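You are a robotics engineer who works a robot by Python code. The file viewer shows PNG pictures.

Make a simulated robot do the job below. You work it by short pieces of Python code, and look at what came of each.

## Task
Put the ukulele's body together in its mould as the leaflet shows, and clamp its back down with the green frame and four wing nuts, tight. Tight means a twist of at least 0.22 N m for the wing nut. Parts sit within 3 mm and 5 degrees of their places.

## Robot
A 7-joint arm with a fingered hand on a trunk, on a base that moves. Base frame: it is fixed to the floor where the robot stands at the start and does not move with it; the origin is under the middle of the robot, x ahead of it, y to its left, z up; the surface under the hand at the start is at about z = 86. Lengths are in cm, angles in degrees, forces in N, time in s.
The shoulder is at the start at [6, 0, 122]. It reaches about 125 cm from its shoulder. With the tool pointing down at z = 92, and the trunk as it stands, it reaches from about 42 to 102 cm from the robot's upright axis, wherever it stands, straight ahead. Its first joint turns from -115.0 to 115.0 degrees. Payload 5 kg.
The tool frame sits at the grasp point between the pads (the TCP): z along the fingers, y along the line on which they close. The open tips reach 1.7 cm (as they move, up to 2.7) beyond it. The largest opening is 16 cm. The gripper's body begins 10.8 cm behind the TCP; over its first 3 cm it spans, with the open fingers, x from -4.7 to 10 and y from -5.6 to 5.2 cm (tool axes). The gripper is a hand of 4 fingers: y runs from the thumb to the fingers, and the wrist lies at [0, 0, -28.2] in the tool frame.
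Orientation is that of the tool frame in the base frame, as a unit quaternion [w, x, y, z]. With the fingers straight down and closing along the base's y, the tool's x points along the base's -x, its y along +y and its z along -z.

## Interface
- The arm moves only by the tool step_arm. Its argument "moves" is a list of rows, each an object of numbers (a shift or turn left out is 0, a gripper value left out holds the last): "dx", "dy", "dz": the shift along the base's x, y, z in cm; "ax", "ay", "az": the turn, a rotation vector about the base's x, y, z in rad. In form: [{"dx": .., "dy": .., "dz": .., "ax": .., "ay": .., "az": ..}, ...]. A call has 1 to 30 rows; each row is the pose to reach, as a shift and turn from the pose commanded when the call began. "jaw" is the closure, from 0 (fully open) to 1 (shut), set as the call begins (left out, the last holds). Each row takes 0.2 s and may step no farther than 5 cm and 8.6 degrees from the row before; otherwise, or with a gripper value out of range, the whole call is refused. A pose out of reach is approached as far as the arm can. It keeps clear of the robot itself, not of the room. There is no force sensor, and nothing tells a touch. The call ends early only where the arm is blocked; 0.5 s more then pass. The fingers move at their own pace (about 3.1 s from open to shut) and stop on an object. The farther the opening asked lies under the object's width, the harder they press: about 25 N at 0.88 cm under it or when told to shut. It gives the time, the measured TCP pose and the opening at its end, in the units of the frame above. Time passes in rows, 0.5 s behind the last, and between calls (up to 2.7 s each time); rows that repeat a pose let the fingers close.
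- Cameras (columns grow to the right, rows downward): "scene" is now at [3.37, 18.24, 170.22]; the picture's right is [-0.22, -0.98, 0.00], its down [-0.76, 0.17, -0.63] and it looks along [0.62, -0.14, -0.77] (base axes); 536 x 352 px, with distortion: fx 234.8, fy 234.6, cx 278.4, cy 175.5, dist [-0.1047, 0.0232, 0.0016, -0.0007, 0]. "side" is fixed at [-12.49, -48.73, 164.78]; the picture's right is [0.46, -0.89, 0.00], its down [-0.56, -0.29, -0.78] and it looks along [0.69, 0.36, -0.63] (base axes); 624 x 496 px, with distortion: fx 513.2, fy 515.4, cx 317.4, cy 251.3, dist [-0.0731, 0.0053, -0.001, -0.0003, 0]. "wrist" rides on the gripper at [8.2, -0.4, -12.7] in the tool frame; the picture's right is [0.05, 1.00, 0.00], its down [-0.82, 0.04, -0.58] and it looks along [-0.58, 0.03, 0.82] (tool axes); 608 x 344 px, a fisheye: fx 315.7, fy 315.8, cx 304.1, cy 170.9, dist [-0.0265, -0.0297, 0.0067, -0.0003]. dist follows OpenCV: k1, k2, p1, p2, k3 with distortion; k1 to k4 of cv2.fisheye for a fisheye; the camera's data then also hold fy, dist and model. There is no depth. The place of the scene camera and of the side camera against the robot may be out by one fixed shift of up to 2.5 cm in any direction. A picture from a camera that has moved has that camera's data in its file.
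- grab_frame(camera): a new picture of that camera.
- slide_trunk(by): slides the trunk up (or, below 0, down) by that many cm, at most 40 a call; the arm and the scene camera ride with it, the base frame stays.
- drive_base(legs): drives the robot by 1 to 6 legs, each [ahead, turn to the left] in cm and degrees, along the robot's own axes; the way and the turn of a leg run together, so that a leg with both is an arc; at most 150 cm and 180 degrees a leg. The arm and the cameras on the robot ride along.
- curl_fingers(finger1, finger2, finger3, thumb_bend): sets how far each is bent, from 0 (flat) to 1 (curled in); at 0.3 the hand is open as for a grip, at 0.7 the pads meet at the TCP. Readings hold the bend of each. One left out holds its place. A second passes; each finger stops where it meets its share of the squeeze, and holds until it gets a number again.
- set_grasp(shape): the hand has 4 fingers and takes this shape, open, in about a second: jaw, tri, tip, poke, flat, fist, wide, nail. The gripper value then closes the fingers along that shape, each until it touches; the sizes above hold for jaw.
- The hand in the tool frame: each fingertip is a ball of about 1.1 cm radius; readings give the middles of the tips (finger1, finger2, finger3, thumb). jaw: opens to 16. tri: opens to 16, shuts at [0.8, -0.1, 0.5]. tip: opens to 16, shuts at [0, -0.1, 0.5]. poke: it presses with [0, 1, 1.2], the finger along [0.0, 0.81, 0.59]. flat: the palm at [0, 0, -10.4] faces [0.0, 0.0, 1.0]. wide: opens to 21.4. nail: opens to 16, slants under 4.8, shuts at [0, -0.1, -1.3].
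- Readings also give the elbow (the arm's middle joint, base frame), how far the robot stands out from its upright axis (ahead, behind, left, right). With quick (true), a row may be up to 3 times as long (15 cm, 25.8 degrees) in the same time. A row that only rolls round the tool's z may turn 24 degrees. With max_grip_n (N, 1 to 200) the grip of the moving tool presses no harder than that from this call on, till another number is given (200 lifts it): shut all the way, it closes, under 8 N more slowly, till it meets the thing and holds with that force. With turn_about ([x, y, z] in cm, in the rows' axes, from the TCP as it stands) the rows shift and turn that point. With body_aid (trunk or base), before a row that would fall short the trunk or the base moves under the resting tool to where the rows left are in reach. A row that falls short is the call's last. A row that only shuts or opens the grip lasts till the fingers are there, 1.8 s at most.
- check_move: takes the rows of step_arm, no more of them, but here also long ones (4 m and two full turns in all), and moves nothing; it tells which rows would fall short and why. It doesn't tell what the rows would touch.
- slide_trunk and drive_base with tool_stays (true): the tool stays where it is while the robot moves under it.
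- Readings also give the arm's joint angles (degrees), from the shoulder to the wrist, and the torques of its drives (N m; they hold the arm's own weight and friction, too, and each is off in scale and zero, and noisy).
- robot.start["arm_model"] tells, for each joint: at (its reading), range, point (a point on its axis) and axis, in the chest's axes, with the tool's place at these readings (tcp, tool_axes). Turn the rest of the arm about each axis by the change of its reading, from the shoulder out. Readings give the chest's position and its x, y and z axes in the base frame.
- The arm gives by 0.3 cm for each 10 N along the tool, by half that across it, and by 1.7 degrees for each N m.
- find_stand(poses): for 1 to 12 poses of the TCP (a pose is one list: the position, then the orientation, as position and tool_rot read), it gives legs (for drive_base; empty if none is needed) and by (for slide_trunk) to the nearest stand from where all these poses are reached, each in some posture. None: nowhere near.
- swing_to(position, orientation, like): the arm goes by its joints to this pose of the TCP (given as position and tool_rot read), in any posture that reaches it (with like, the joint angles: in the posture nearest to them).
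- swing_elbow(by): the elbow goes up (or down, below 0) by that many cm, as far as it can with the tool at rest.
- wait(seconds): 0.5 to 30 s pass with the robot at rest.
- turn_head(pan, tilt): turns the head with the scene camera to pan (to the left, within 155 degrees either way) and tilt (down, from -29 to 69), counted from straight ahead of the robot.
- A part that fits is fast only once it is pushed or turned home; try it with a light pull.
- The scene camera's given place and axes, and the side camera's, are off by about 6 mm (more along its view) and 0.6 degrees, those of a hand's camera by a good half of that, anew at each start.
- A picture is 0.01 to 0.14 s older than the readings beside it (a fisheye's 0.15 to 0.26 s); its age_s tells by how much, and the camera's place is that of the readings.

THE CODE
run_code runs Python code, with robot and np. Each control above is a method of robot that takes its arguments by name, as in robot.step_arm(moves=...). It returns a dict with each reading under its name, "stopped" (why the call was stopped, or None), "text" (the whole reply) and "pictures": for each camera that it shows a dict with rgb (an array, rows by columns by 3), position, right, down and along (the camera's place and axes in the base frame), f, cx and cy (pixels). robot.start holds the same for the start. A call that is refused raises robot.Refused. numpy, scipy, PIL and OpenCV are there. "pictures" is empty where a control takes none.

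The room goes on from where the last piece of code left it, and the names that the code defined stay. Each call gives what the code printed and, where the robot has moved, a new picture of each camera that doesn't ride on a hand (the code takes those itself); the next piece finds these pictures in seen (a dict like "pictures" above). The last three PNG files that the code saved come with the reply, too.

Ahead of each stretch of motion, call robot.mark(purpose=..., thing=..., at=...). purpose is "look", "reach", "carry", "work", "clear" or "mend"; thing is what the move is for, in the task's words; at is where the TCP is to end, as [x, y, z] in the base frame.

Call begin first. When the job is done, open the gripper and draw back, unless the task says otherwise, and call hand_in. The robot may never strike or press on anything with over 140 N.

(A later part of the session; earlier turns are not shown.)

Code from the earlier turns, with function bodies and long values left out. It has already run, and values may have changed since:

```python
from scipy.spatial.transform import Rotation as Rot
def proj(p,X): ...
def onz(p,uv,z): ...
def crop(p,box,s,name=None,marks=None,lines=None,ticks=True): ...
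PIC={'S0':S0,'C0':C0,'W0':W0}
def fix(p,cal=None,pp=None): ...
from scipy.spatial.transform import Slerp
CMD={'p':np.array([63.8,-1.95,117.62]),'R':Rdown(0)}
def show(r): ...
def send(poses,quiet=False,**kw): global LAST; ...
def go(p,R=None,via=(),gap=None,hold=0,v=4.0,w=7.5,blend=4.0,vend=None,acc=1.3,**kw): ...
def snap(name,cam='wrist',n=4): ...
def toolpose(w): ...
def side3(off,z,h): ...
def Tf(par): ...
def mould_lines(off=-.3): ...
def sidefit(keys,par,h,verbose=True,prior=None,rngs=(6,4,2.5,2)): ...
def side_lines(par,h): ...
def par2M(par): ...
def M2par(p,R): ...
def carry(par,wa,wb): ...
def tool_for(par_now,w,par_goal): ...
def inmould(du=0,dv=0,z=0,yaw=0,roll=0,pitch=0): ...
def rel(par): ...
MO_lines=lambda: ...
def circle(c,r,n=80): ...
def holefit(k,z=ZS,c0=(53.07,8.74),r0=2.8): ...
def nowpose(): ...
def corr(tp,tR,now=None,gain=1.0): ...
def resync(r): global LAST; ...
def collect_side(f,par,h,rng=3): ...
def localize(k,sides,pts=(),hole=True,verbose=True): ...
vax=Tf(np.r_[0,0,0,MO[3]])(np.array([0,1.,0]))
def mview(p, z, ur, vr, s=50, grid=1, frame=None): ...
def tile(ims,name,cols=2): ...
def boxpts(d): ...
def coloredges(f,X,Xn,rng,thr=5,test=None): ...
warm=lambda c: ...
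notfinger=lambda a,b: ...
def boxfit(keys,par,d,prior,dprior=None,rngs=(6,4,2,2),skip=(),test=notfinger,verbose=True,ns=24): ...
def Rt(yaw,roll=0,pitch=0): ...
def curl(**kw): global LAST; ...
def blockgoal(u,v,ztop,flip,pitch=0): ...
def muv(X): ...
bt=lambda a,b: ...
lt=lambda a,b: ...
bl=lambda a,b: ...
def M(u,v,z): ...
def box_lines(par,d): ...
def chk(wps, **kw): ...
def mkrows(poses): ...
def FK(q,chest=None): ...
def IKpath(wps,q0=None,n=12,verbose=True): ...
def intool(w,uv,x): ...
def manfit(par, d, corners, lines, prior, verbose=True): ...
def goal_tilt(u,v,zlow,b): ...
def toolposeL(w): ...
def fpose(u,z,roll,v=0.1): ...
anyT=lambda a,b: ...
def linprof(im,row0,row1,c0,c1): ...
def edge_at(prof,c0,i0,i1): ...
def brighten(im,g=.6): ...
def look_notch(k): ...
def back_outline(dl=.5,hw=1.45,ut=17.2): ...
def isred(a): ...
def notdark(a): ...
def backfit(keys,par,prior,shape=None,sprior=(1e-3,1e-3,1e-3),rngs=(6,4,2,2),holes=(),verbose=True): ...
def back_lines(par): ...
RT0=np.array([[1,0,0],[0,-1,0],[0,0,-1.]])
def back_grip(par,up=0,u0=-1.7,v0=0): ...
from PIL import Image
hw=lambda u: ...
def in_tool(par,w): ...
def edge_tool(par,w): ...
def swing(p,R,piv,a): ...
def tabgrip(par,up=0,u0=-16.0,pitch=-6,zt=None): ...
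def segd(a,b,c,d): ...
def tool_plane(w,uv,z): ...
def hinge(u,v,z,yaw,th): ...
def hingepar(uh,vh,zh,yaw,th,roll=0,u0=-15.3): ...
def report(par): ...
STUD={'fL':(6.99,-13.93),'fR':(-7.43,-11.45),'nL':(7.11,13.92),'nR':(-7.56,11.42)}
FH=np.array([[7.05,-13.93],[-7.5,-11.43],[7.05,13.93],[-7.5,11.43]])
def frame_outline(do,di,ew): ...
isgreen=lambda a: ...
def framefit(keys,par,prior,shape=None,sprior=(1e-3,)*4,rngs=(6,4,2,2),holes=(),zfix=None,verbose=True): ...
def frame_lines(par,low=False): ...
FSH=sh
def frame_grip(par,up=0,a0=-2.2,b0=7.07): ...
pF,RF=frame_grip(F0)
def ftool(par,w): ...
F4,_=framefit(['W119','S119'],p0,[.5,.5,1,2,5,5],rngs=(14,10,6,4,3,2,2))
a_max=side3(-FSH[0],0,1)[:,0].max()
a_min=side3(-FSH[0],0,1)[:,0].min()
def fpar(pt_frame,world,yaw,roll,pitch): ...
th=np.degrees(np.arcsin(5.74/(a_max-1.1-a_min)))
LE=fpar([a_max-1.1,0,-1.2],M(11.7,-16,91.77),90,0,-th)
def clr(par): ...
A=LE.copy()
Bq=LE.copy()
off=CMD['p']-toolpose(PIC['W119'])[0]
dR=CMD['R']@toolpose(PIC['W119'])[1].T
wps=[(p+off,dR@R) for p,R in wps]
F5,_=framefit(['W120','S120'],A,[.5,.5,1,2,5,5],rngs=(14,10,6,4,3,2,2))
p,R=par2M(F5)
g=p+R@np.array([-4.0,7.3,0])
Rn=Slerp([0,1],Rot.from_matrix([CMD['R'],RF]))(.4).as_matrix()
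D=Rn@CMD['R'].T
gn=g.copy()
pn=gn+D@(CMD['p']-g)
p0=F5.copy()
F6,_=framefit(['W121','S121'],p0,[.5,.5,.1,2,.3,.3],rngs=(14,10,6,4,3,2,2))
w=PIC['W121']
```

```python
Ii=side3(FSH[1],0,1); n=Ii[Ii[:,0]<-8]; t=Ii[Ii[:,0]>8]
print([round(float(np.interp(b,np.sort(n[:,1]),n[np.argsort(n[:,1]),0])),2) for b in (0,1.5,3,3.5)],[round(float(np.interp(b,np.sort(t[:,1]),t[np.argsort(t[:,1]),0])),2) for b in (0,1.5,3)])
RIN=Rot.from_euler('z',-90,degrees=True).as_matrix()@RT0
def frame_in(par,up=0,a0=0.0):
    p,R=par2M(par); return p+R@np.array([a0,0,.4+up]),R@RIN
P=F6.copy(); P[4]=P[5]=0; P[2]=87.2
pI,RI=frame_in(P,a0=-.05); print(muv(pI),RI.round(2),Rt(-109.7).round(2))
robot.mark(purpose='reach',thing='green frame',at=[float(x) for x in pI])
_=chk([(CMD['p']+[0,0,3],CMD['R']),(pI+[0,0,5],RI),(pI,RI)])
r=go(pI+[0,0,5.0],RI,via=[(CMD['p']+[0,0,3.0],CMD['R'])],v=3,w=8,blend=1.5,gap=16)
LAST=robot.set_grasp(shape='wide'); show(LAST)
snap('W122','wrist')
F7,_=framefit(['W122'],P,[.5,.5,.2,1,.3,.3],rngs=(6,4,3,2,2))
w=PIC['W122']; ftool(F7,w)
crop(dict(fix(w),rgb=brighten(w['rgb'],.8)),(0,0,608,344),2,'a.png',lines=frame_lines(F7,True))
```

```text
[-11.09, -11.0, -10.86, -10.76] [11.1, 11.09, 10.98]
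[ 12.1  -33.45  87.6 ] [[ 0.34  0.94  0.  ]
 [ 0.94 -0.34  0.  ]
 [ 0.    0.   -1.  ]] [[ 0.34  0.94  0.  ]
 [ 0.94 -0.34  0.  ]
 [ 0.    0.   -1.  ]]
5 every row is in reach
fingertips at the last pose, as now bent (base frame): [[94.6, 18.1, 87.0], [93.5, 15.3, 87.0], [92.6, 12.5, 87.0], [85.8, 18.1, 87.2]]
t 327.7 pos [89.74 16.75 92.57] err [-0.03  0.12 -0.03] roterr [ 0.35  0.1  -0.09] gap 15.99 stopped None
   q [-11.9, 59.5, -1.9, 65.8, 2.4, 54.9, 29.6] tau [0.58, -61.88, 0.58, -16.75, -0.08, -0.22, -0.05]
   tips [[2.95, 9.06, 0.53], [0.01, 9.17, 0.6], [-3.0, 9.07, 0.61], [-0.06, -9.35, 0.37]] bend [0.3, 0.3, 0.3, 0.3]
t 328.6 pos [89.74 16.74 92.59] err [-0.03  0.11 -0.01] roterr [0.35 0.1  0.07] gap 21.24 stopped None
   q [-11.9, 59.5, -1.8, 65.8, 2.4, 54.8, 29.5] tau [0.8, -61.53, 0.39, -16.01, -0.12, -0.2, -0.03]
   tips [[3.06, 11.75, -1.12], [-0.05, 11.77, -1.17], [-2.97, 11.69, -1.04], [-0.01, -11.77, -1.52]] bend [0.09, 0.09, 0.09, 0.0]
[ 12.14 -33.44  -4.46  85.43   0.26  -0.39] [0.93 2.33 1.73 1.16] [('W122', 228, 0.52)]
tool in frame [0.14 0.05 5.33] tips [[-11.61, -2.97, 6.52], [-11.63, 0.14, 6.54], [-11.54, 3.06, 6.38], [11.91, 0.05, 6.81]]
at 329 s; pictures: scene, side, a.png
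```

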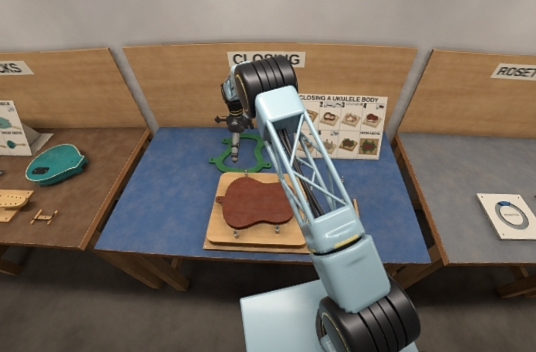

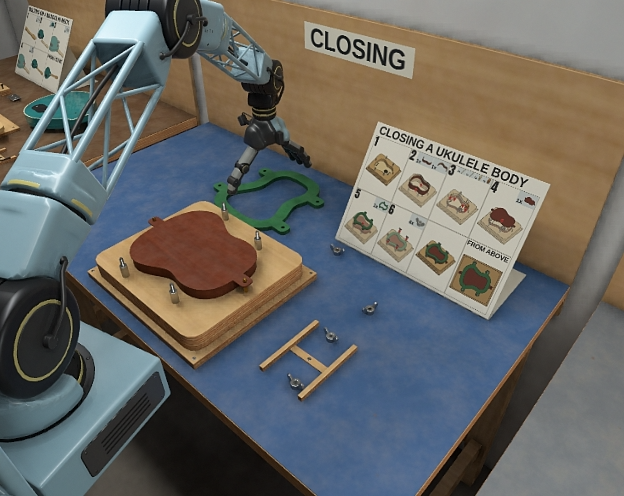

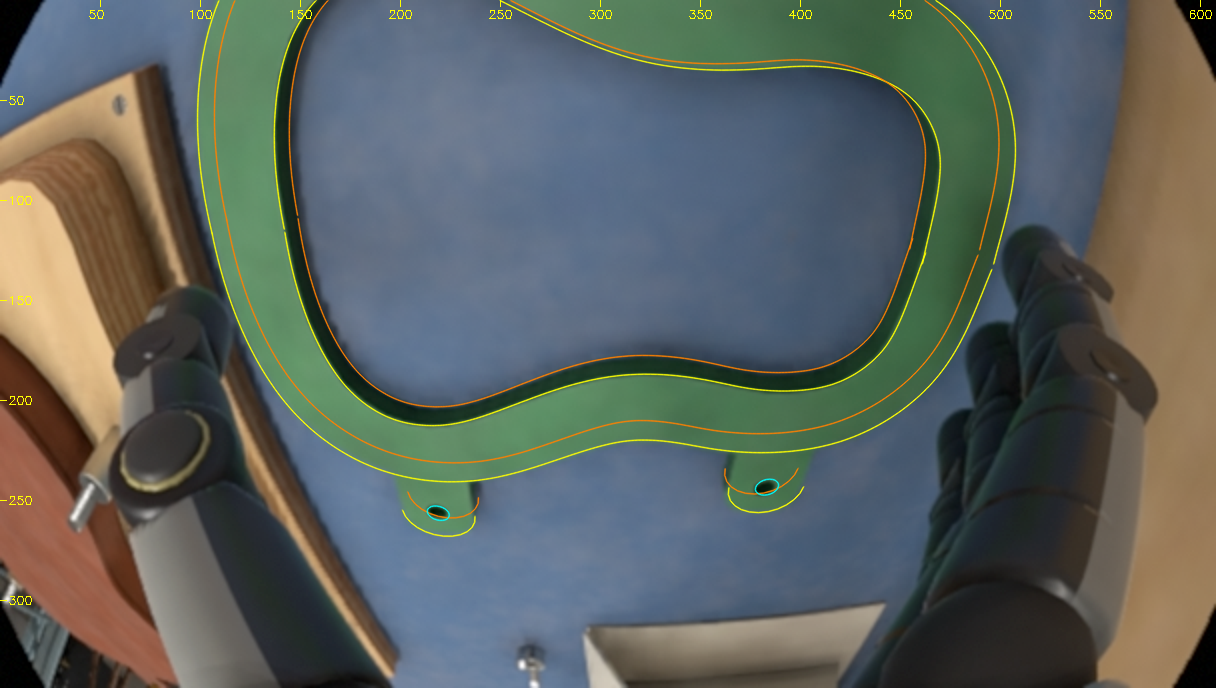

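```python
a_dir=par2M(F7)[1][:,0]; a_dir[2]=0
pI=CMD['p']-.12*a_dir; pI[2]=87.7
jw=lambda g:float(1-g/21.4)
r=go(pI,RI,via=[(pI+[0,0,3.5],RI)],v=.9,acc=.25,blend=.3,vend=.25,hold=1,jaw=jw(16.3))
snap('W123','wrist')
F8,_=framefit(['W123'],F7,[.5,.5,.2,1,.3,.3],rngs=(6,4,3,2,2))
w=PIC['W123']; ftool(F8,w)
crop(dict(fix(w),rgb=brighten(w['rgb'],.8)),(0,0,608,344),3,'a.png',lines=frame_lines(F8,True))
```

```text
t 330.8 pos [90.09 16.64 87.64] err [ 0.21  0.05 -0.06] roterr [0.28 0.2  0.07] gap 16.14 stopped None
   q [-11.8, 63.3, -1.8, 64.7, 2.5, 52.2, 29.4] tau [0.05, -63.13, -0.42, -15.02, 0.01, -0.2, -0.08]
   tips [[3.08, 9.19, 0.66], [0.1, 9.14, 0.5], [-2.97, 9.17, 0.45], [0.04, -9.42, 0.32]] bend [0.29, 0.29, 0.29, 0.29]
[ 12.13 -33.46  -4.57  85.01   0.37  -0.61] [0.93 2.33 1.73 1.16] [('W123', 129, 0.45)]
tool in frame [-0.01  0.06  0.5 ] tips [[-9.19, -3.07, -0.07], [-9.15, -0.09, 0.06], [-9.19, 2.98, 0.08], [9.41, 0.06, 0.11]]
at 331 s; pictures: scene, side, a.png
```

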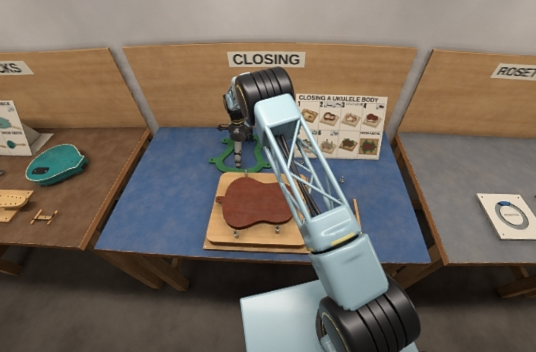

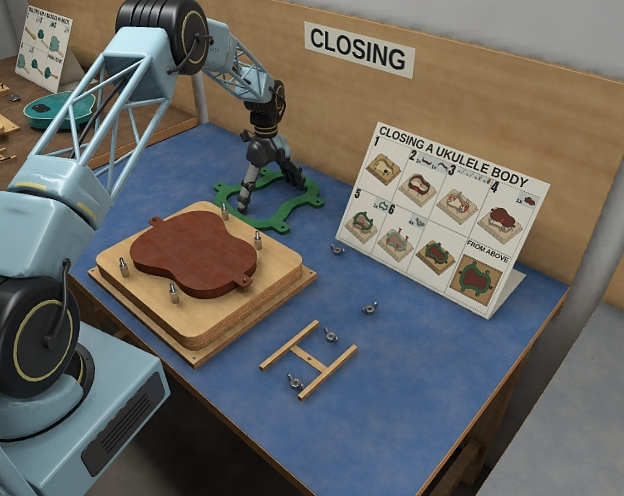

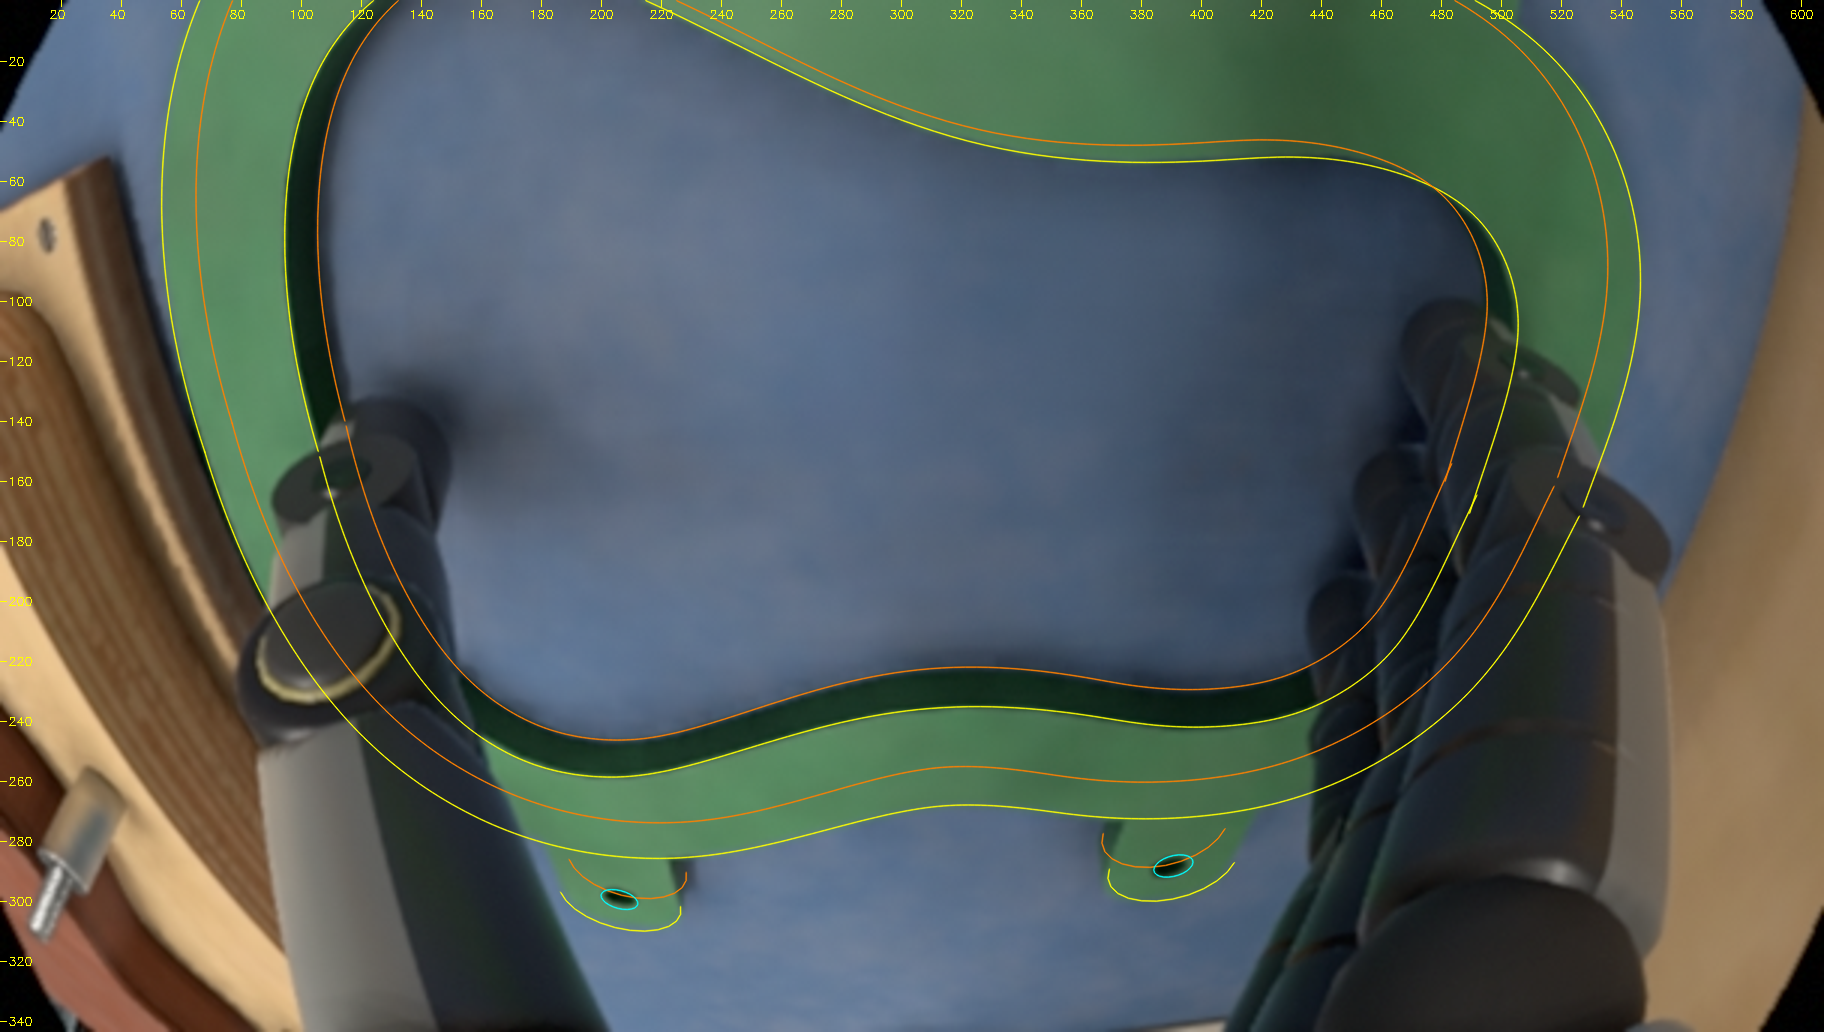

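```python
p=CMD['p'].copy()
r=send([(p+[0,0,z],RI) for z in (-.25,-.42,-.42,-.42,-.42)],jaw=jw(18.5))
snap('W124','wrist')
F9,_=framefit(['W124'],F8,[.5,.5,.3,1,1,1],rngs=(6,4,3,2,2))
w=PIC['W124']; ftool(F9,w)
crop(dict(fix(w),rgb=brighten(w['rgb'],.8)),(0,0,608,344),3,'a.png',lines=frame_lines(F9,True))
```

```text
t 332.3 pos [89.93 16.56 87.29] err [ 0.05 -0.03  0.01] roterr [0.43 0.58 0.  ] gap 18.38 stopped None
   q [-11.7, 63.6, -1.7, 64.4, 2.5, 52.5, 29.3] tau [0.37, -59.46, 0.75, -14.48, -0.26, 0.13, 0.06]
   tips [[3.03, 9.8, 0.08], [-0.02, 10.09, 0.0], [-2.94, 9.78, 0.14], [-0.08, -9.81, -0.05]] bend [0.25, 0.23, 0.25, 0.17]
[ 12.07 -33.78  -4.45  84.84   0.51  -0.33] [0.93 2.33 1.73 1.16] [('W124', 137, 0.45)]
tool in frame [0.34 0.03 0.07] tips [[-9.44, -3.05, -0.01], [-9.75, -0.0, 0.04], [-9.45, 2.92, -0.13], [10.15, 0.17, 0.15]]
at 332 s; pictures: scene, side, a.png
```

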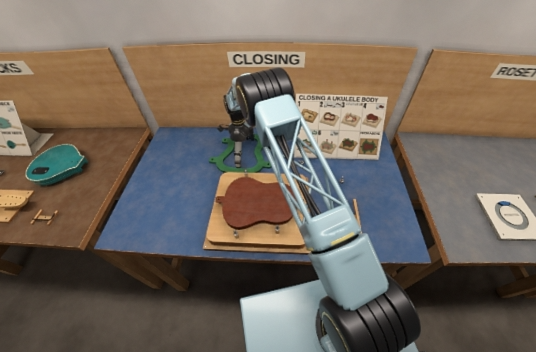

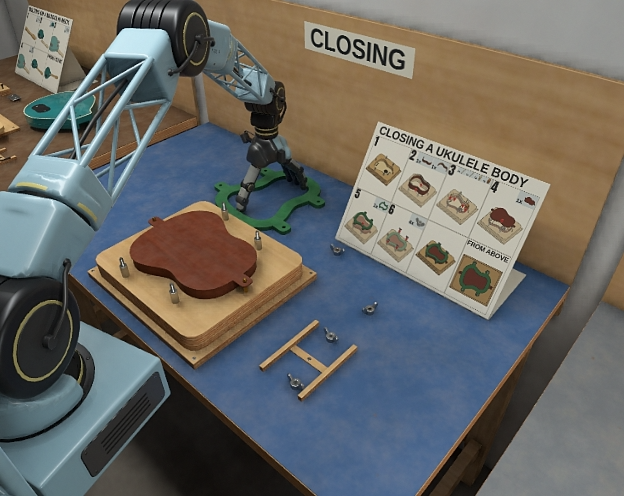

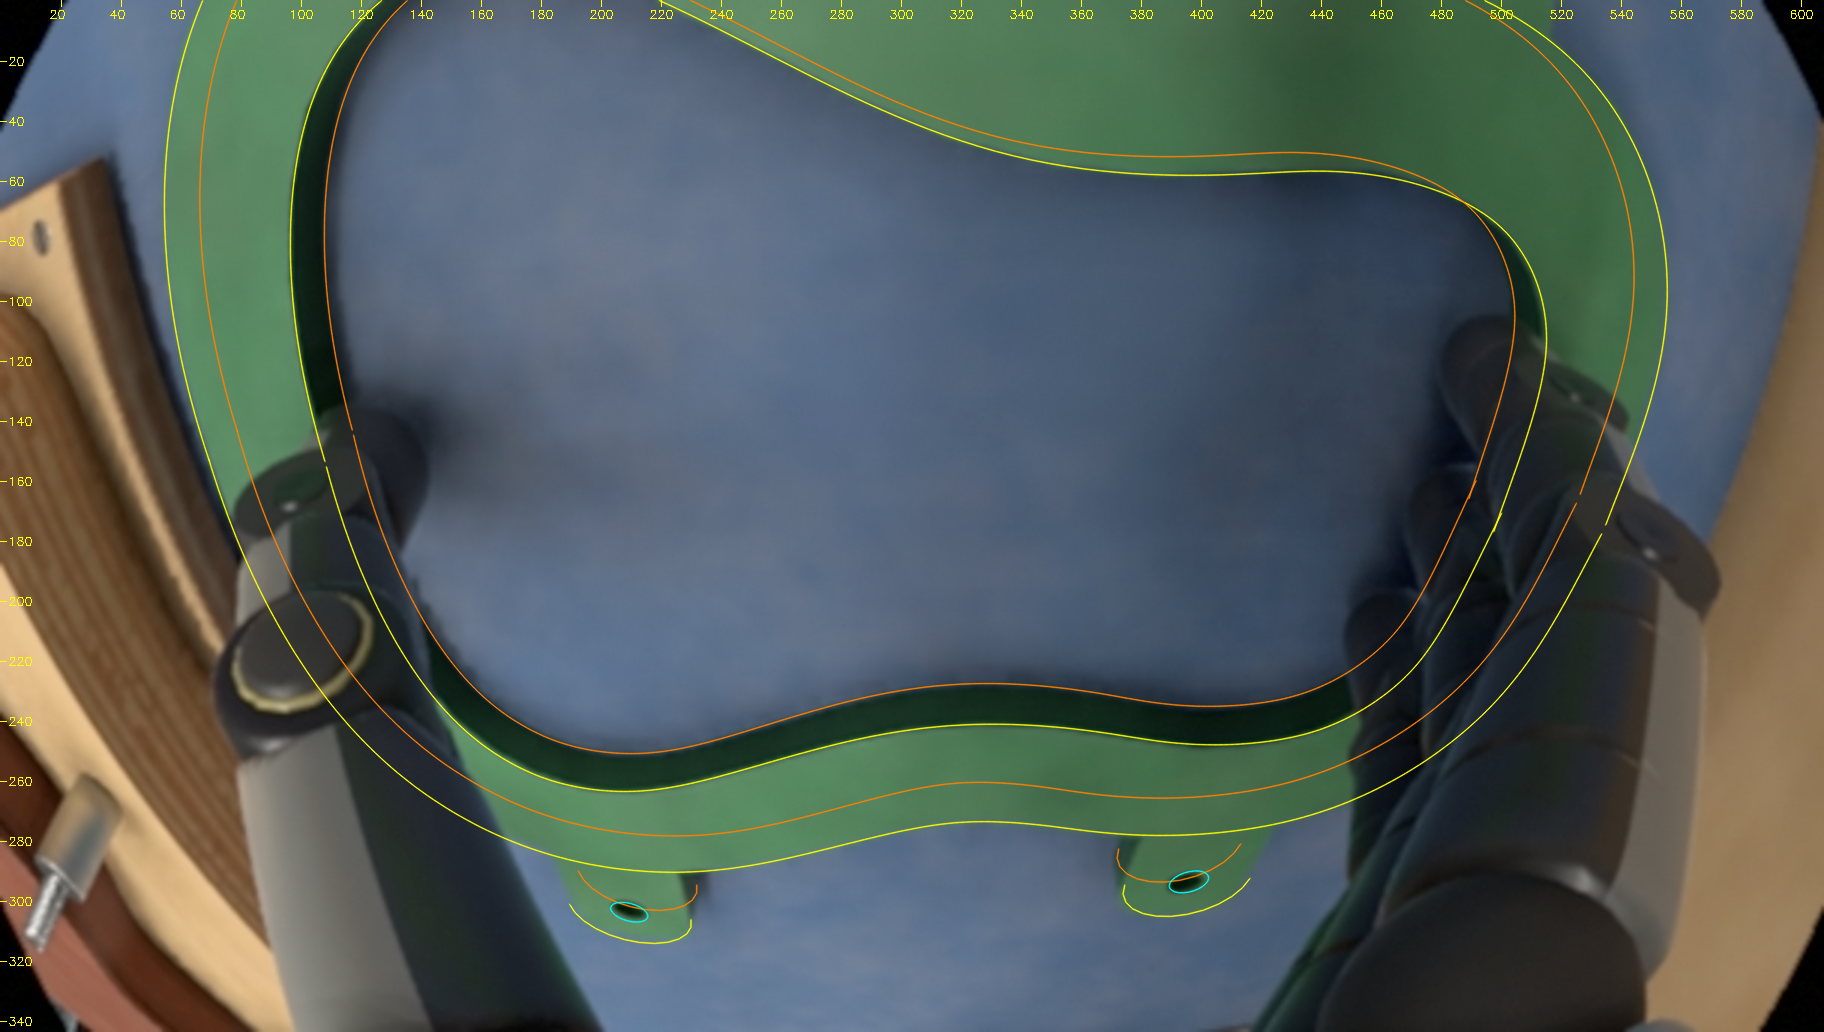

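```python
robot.mark(purpose='carry',thing='green frame',at=[float(x) for x in M(.3,0,95.8)])
r=go(CMD['p']+[0,0,2.5],None,v=.9,acc=.3,hold=2)
snap('W125','wrist'); snap('S125','side')
p0=carry(F9,PIC['W124'],PIC['W125'])
F10,_=framefit(['W125','S125'],p0,[.5,.5,1,2,3,3],rngs=(14,10,6,4,3,2,2))
w=PIC['W125']; ftool(F10,w)
F10w,_=framefit(['W125'],F10,[.5,.5,.3,1,1,1],rngs=(3,2,2)); ftool(F10w,w)
crop(dict(fix(w),rgb=brighten(w['rgb'],.8)),(0,0,608,344),2,'a.png',lines=frame_lines(F10w,True))
crop(fix(PIC['S125']),(195,145,345,240),11,'b.png',lines=frame_lines(F10))
```

```text
t 334.0 pos [89.87 16.76 89.77] err [-0.01  0.17 -0.01] roterr [-0.07  0.09  0.  ] gap 18.27 stopped None
   q [-12.2, 61.7, -2.1, 65.0, 2.3, 53.5, 29.7] tau [0.03, -63.38, -0.32, -17.25, -0.19, -0.05, 0.06]
   tips [[3.03, 9.8, 0.08], [-0.02, 10.09, 0.0], [-2.94, 9.78, 0.14], [-0.08, -9.81, -0.05]] bend [0.25, 0.23, 0.25, 0.18]
[ 12.14 -33.6   -2.19  85.01   0.56   0.03] [0.93 2.33 1.73 1.16] [('W125', 112, 0.51), ('S125', 149, 0.36)]
tool in frame [0.21 0.05 0.09] tips [[-9.58, -3.01, 0.01], [-9.88, 0.04, 0.06], [-9.57, 2.96, -0.09], [10.02, 0.16, 0.17]]
[ 12.14 -33.64  -2.18  84.87   0.56  -0.2 ] [0.93 2.33 1.73 1.16] [('W125', 112, 0.47)]
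tool in frame [0.26 0.05 0.08] tips [[-9.52, -3.03, 0.04], [-9.83, 0.02, 0.1], [-9.53, 2.94, -0.06], [10.07, 0.19, 0.12]]
at 334 s; pictures: scene, side, a.png, b.png
```

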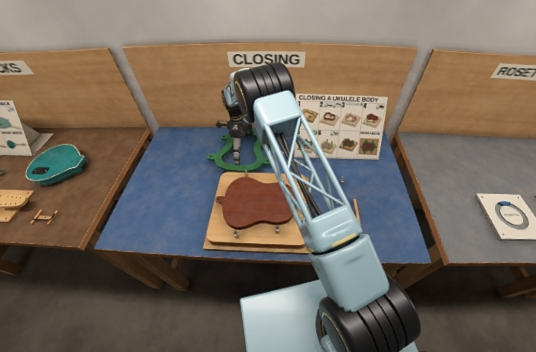

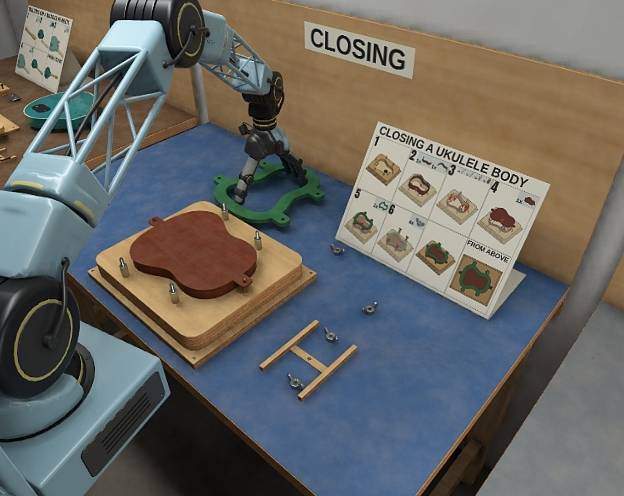

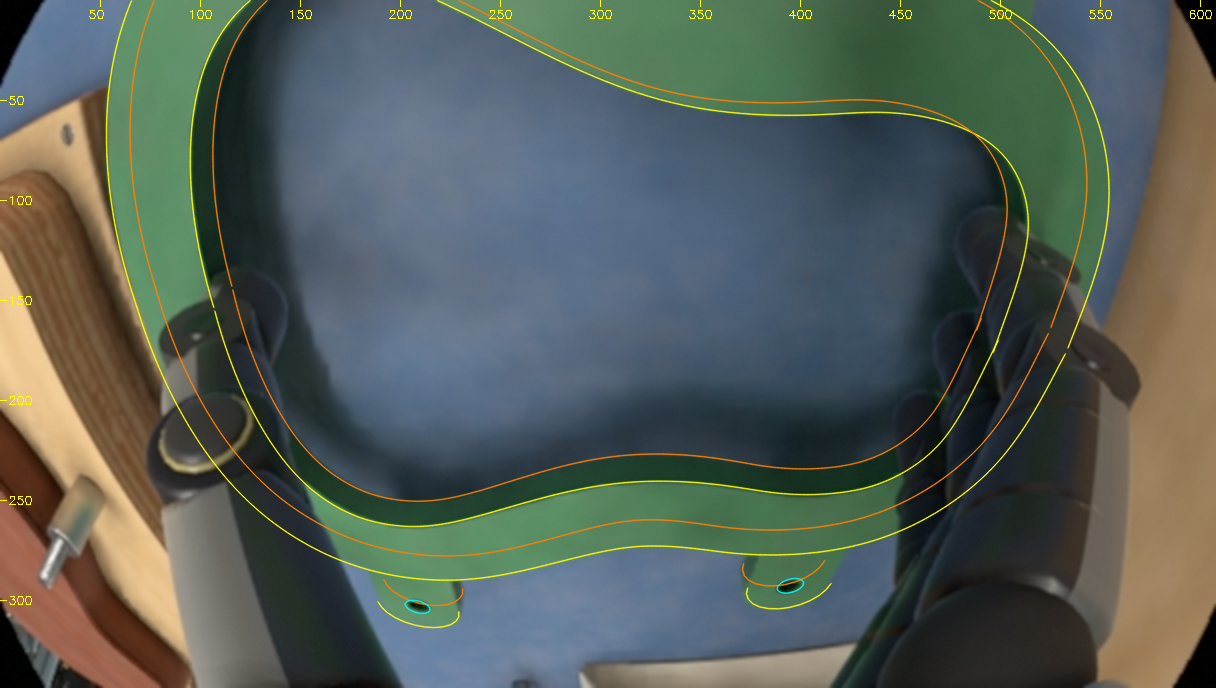

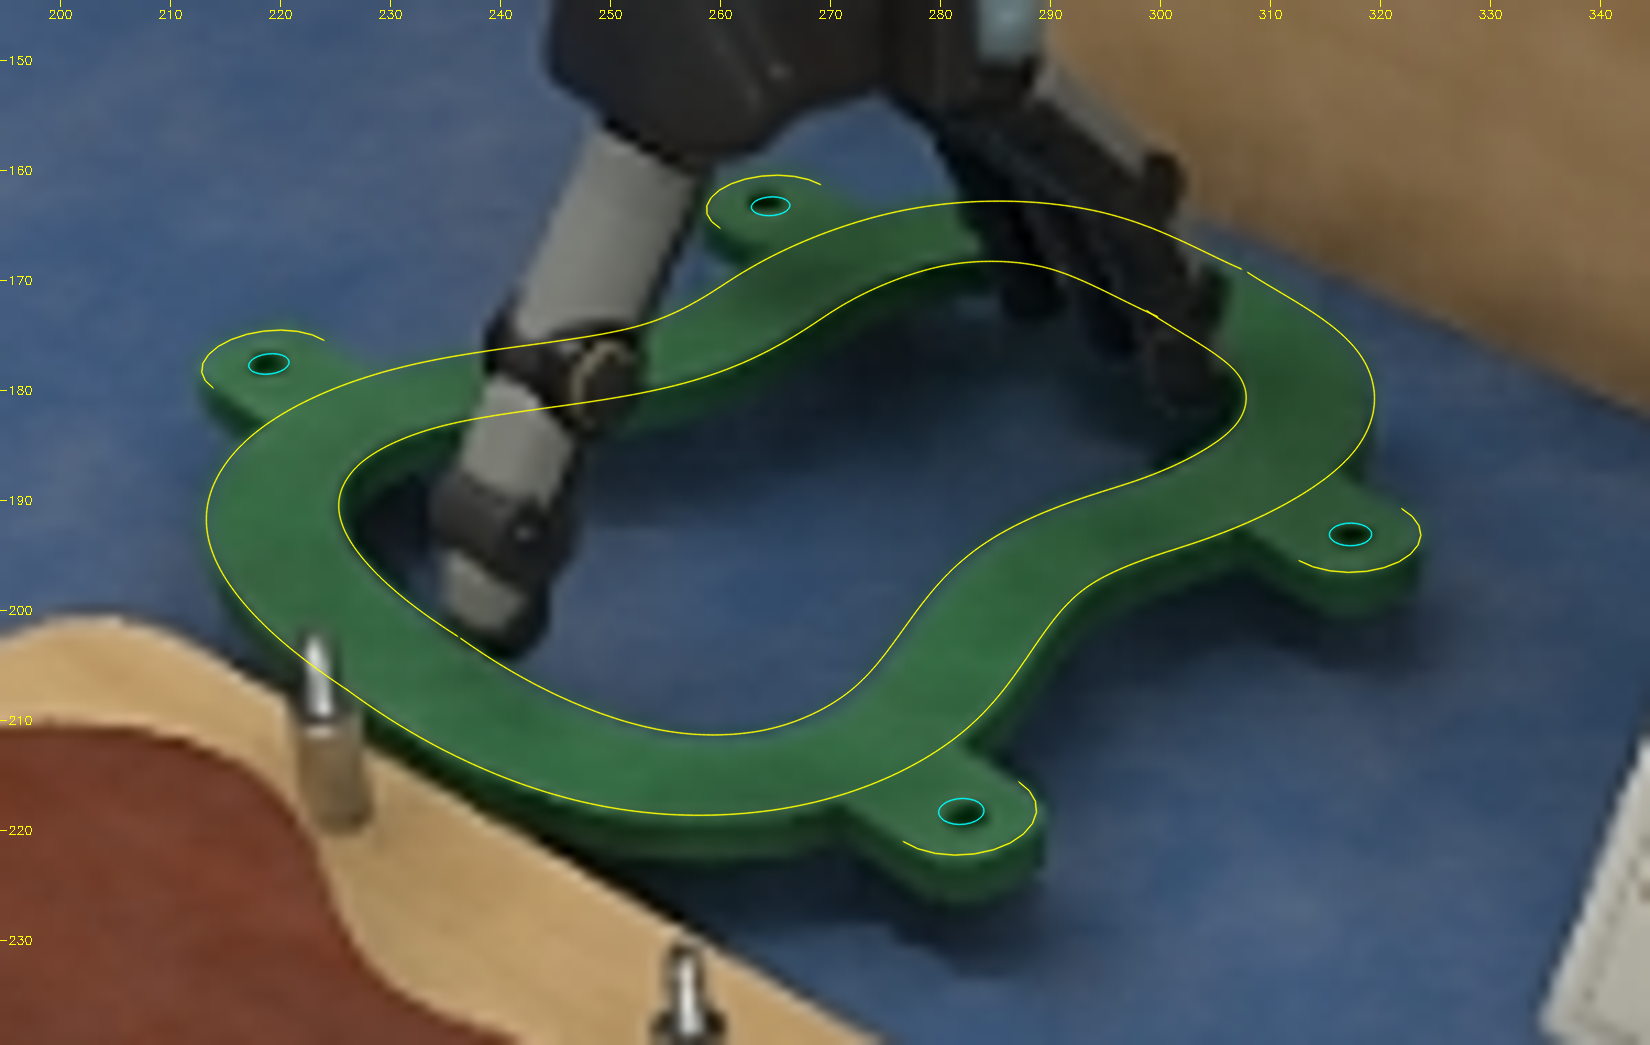

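```python
def fgoal(du,dv,z,yaw): return np.r_[M(du,dv,z),75.05+yaw,0,0]
w=PIC['W125']; off=CMD['p']-toolpose(w)[0]; dR=CMD['R']@toolpose(w)[1].T
def ftoolfor(G):
    p,R=tool_for(F10,w,G); return p,R
wps=[ftoolfor(G) for G in (fgoal(12.1,-34,99.5,82),fgoal(8,-22,100.5,55),fgoal(1,-2,100.3,5),fgoal(0,0,98.35,0))]
_=chk(wps)
r=go(*wps[-1],via=wps[:-1],v=3,w=6.5,blend=2.5,acc=.8,vend=.4,hold=2)
snap('W126','wrist'); snap('S126','side'); snap('C126','scene')
p0=fgoal(0,0,98.35,0)
F11,_=framefit(['S126','C126'],p0,[.5,.5,.5,1,1,1],rngs=(8,6,4,3,2,2))
F11w,_=framefit(['W126'],p0,[.5,.5,.5,1,1,1],rngs=(8,6,4,3,2,2)); ftool(F11w,PIC['W126'])
ST=[M(u,v,96.53) for u,v in STUD.values()]
crop(dict(fix(PIC['W126']),rgb=brighten(PIC['W126']['rgb'],.8)),(0,0,608,344),3,'a.png',lines=frame_lines(F11w),marks=ST)
crop(fix(PIC['S126']),(100,180,290,320),9,'b.png',lines=frame_lines(F11),marks=ST)
```

```text
5 every row is in reach
fingertips at the last pose, as now bent (base frame): [[54.7, 3.6, 98.3], [51.8, 4.1, 98.4], [48.9, 5.1, 98.3], [56.8, 23.3, 98.5]]
t 338.9 pos [54.26 13.82 98.29] err [-0.07  0.02 -0.15] roterr [ 0.11 -0.08  0.18] gap 18.28 stopped None
   q [-35.3, 26.6, -22.5, 127.9, 21.2, 28.4, 101.0] tau [0.65, -35.28, -2.34, -9.65, -0.19, -0.04, -0.02]
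   tips [[3.03, 9.8, 0.08], [-0.02, 10.09, 0.0], [-2.94, 9.78, 0.14], [-0.08, -9.81, -0.05]] bend [0.25, 0.23, 0.25, 0.17]
[ 0.15  0.21  6.38  0.17 -0.57  0.39] [0.93 2.33 1.73 1.16] [('S126', 131, 0.26), ('C126', 142, 0.25)]
[-0.05  0.32  6.67 -0.01  0.13 -0.23] [0.93 2.33 1.73 1.16] [('W126', 105, 0.47)]
tool in frame [0.27 0.05 0.1 ] tips [[-9.52, -3.02, 0.04], [-9.82, 0.03, 0.09], [-9.52, 2.95, -0.07], [10.08, 0.18, 0.16]]
at 339 s; pictures: scene, side, a.png, b.png
```

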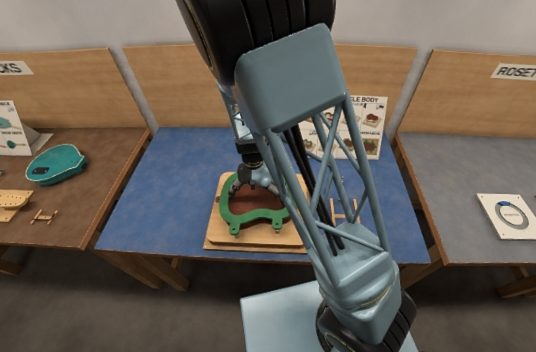

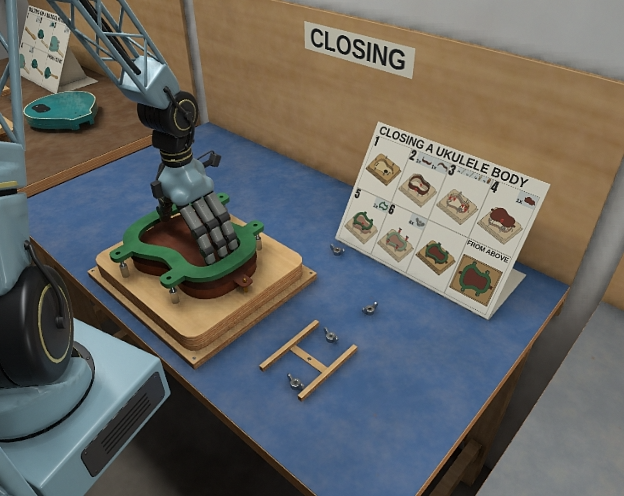

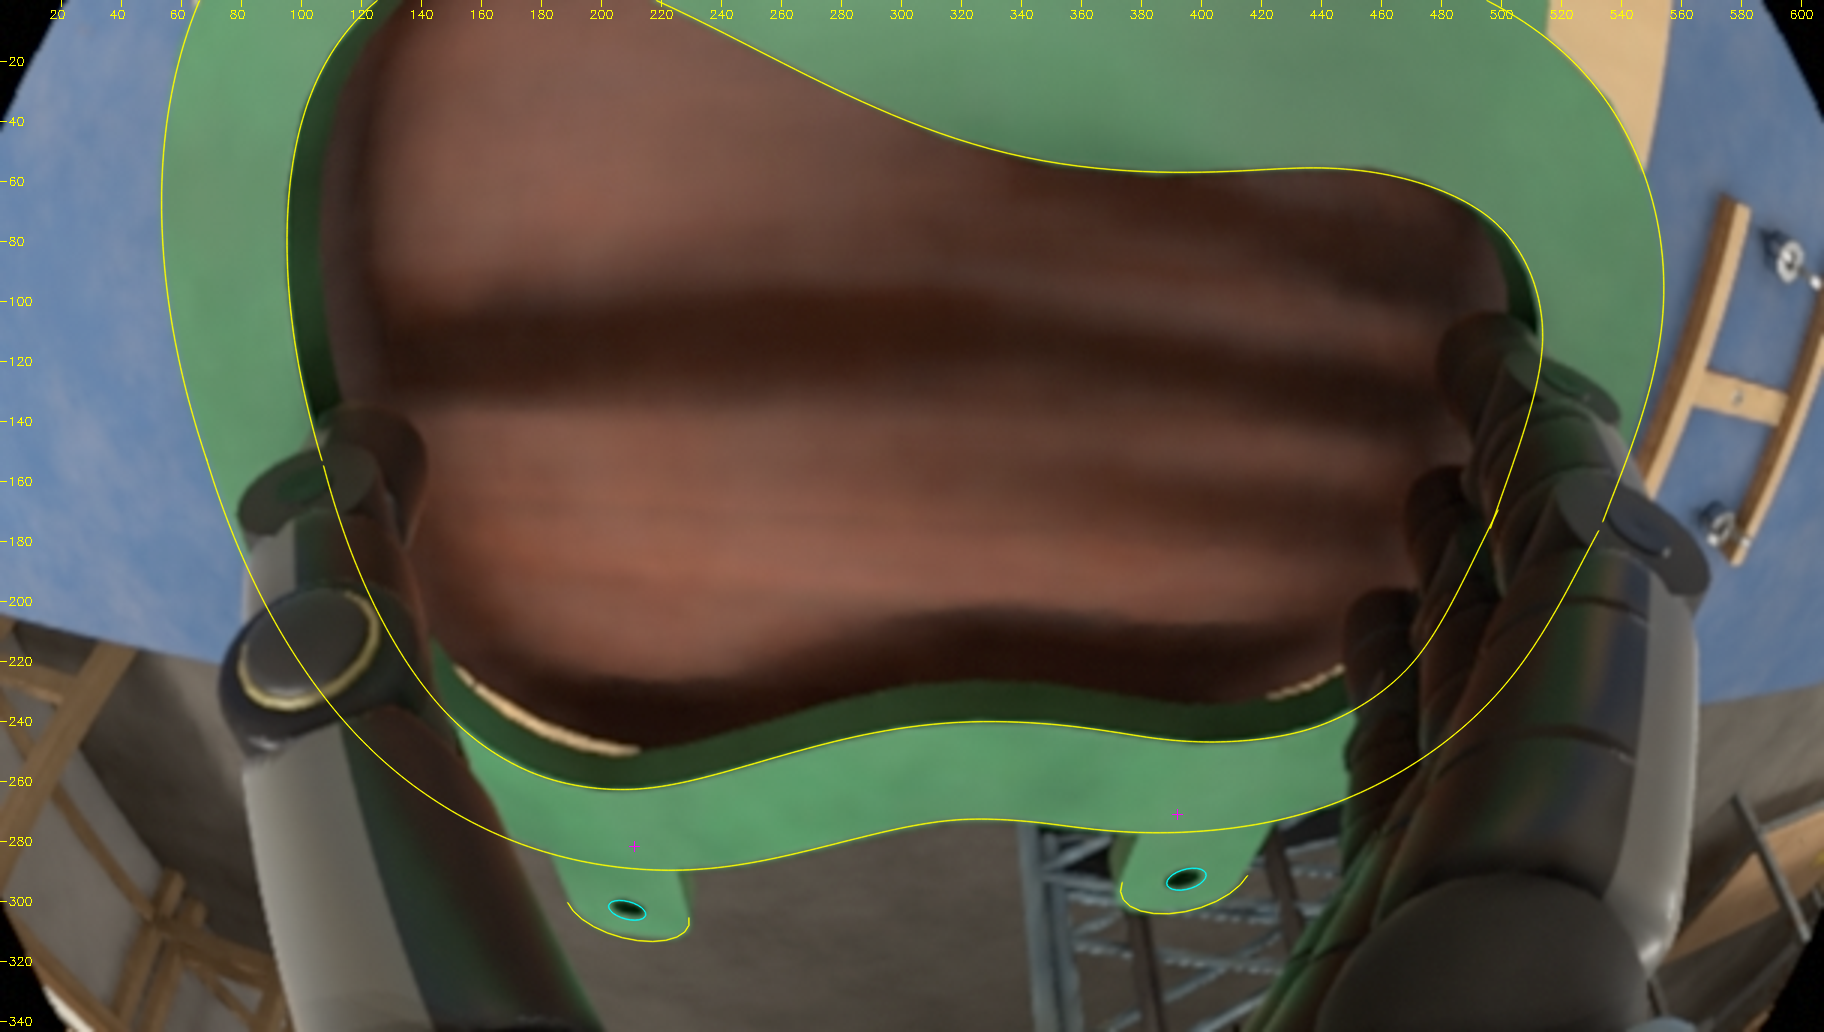

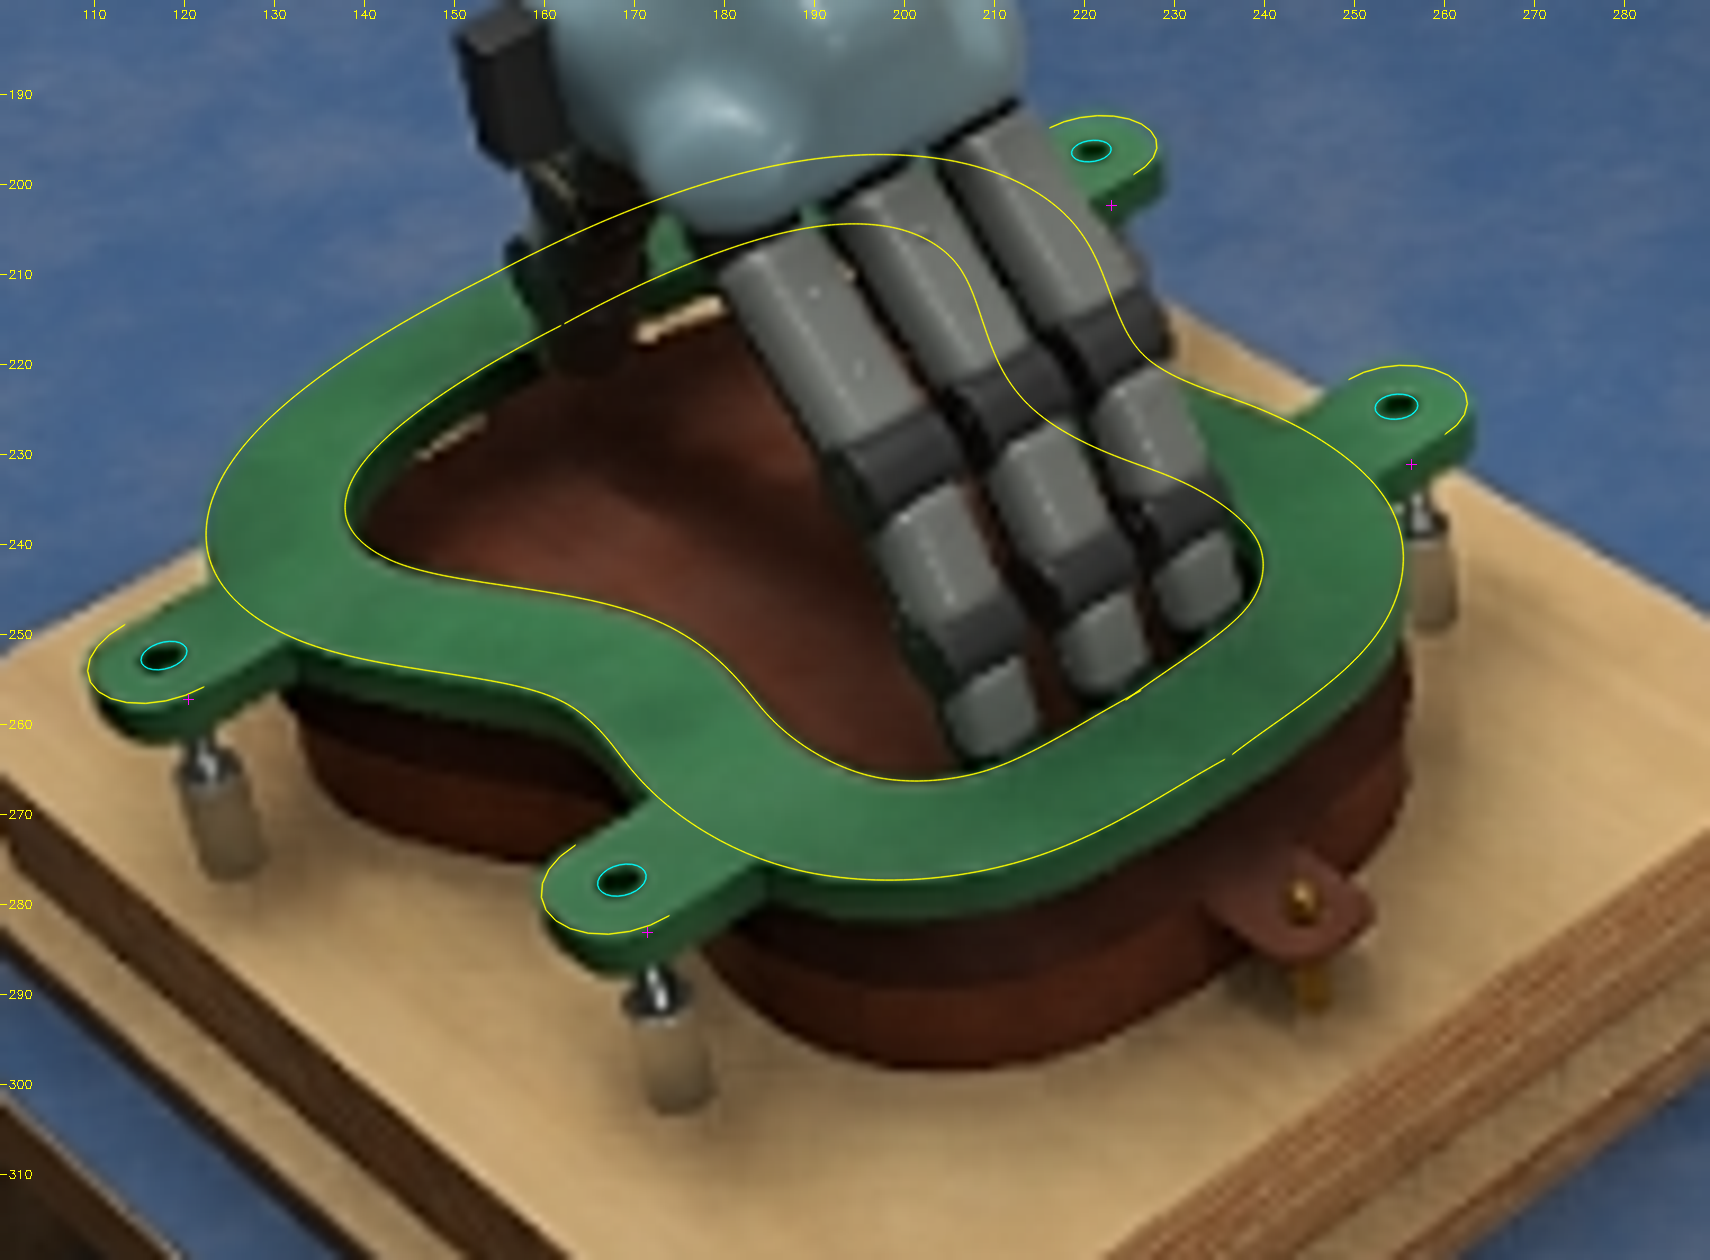

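```python
def blob(p,uv,r=4,dark=True):
    g=p['rgb'].astype(float)[...,1]; u,v=int(round(uv[0])),int(round(uv[1])); s=g[v-r:v+r+1,u-r:u+r+1]
    W=np.clip(np.median(s)*.9-s,0,None) if dark else np.clip(s-np.median(s),0,None); Y,X=np.mgrid[v-r:v+r+1,u-r:u+r+1]; return np.array([(W*X).sum(),(W*Y).sum()])/W.sum()
f=fix(PIC['S126']); hs=[blob(f,np.ravel(proj(f,Tf(F11)(np.r_[h,0.])))) for h in FH]
for z in (98.05,98.15,98.25):
    print(z,[(muv(np.ravel(onz(f,h,z)))[:2]-np.array(s)).round(2).tolist() for h,s in zip(hs,STUD.values())])
# the same blob measure on the table, where the height is known, gives its bias
f2=fix(PIC['S121']); print([ (np.linalg.inv(par2M(F6)[1])@(np.ravel(onz(f2,blob(f2,np.ravel(proj(f2,Tf(F6)(np.r_[h,0.]))),3),F6[2]))-F6[:3])-np.r_[h,0])[:2].round(2).tolist() for h in FH])
g=fix(PIC['S115']); ims=[]
for s in STUD.values():
    c=np.ravel(proj(g,M(*s,95.5))); ims.append(crop(g,(c[0]-10,c[1]-14,c[0]+10,c[1]+16),20,ticks=False,lines=[(np.array([M(s[0]+.4*np.cos(t),s[1]+.4*np.sin(t),z) for t in np.linspace(0,6.3,20)]),(0,255,0)) for z in (96.53,94.4)])[:600,:400])
Image.fromarray(np.hstack(ims)).save('a.png')
```

```text
98.05 [[0.28, 0.05], [0.26, -0.04], [-0.13, 0.39], [0.24, 0.23]]
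98.15 [[0.15, 0.14], [0.15, 0.04], [-0.26, 0.44], [0.13, 0.29]]
98.25 [[0.02, 0.24], [0.05, 0.13], [-0.39, 0.49], [0.03, 0.34]]
[[-0.07, -0.28], [-0.26, 0.24], [-0.06, 0.03], [0.24, 0.15]]
at 339 s; pictures: a.png
```

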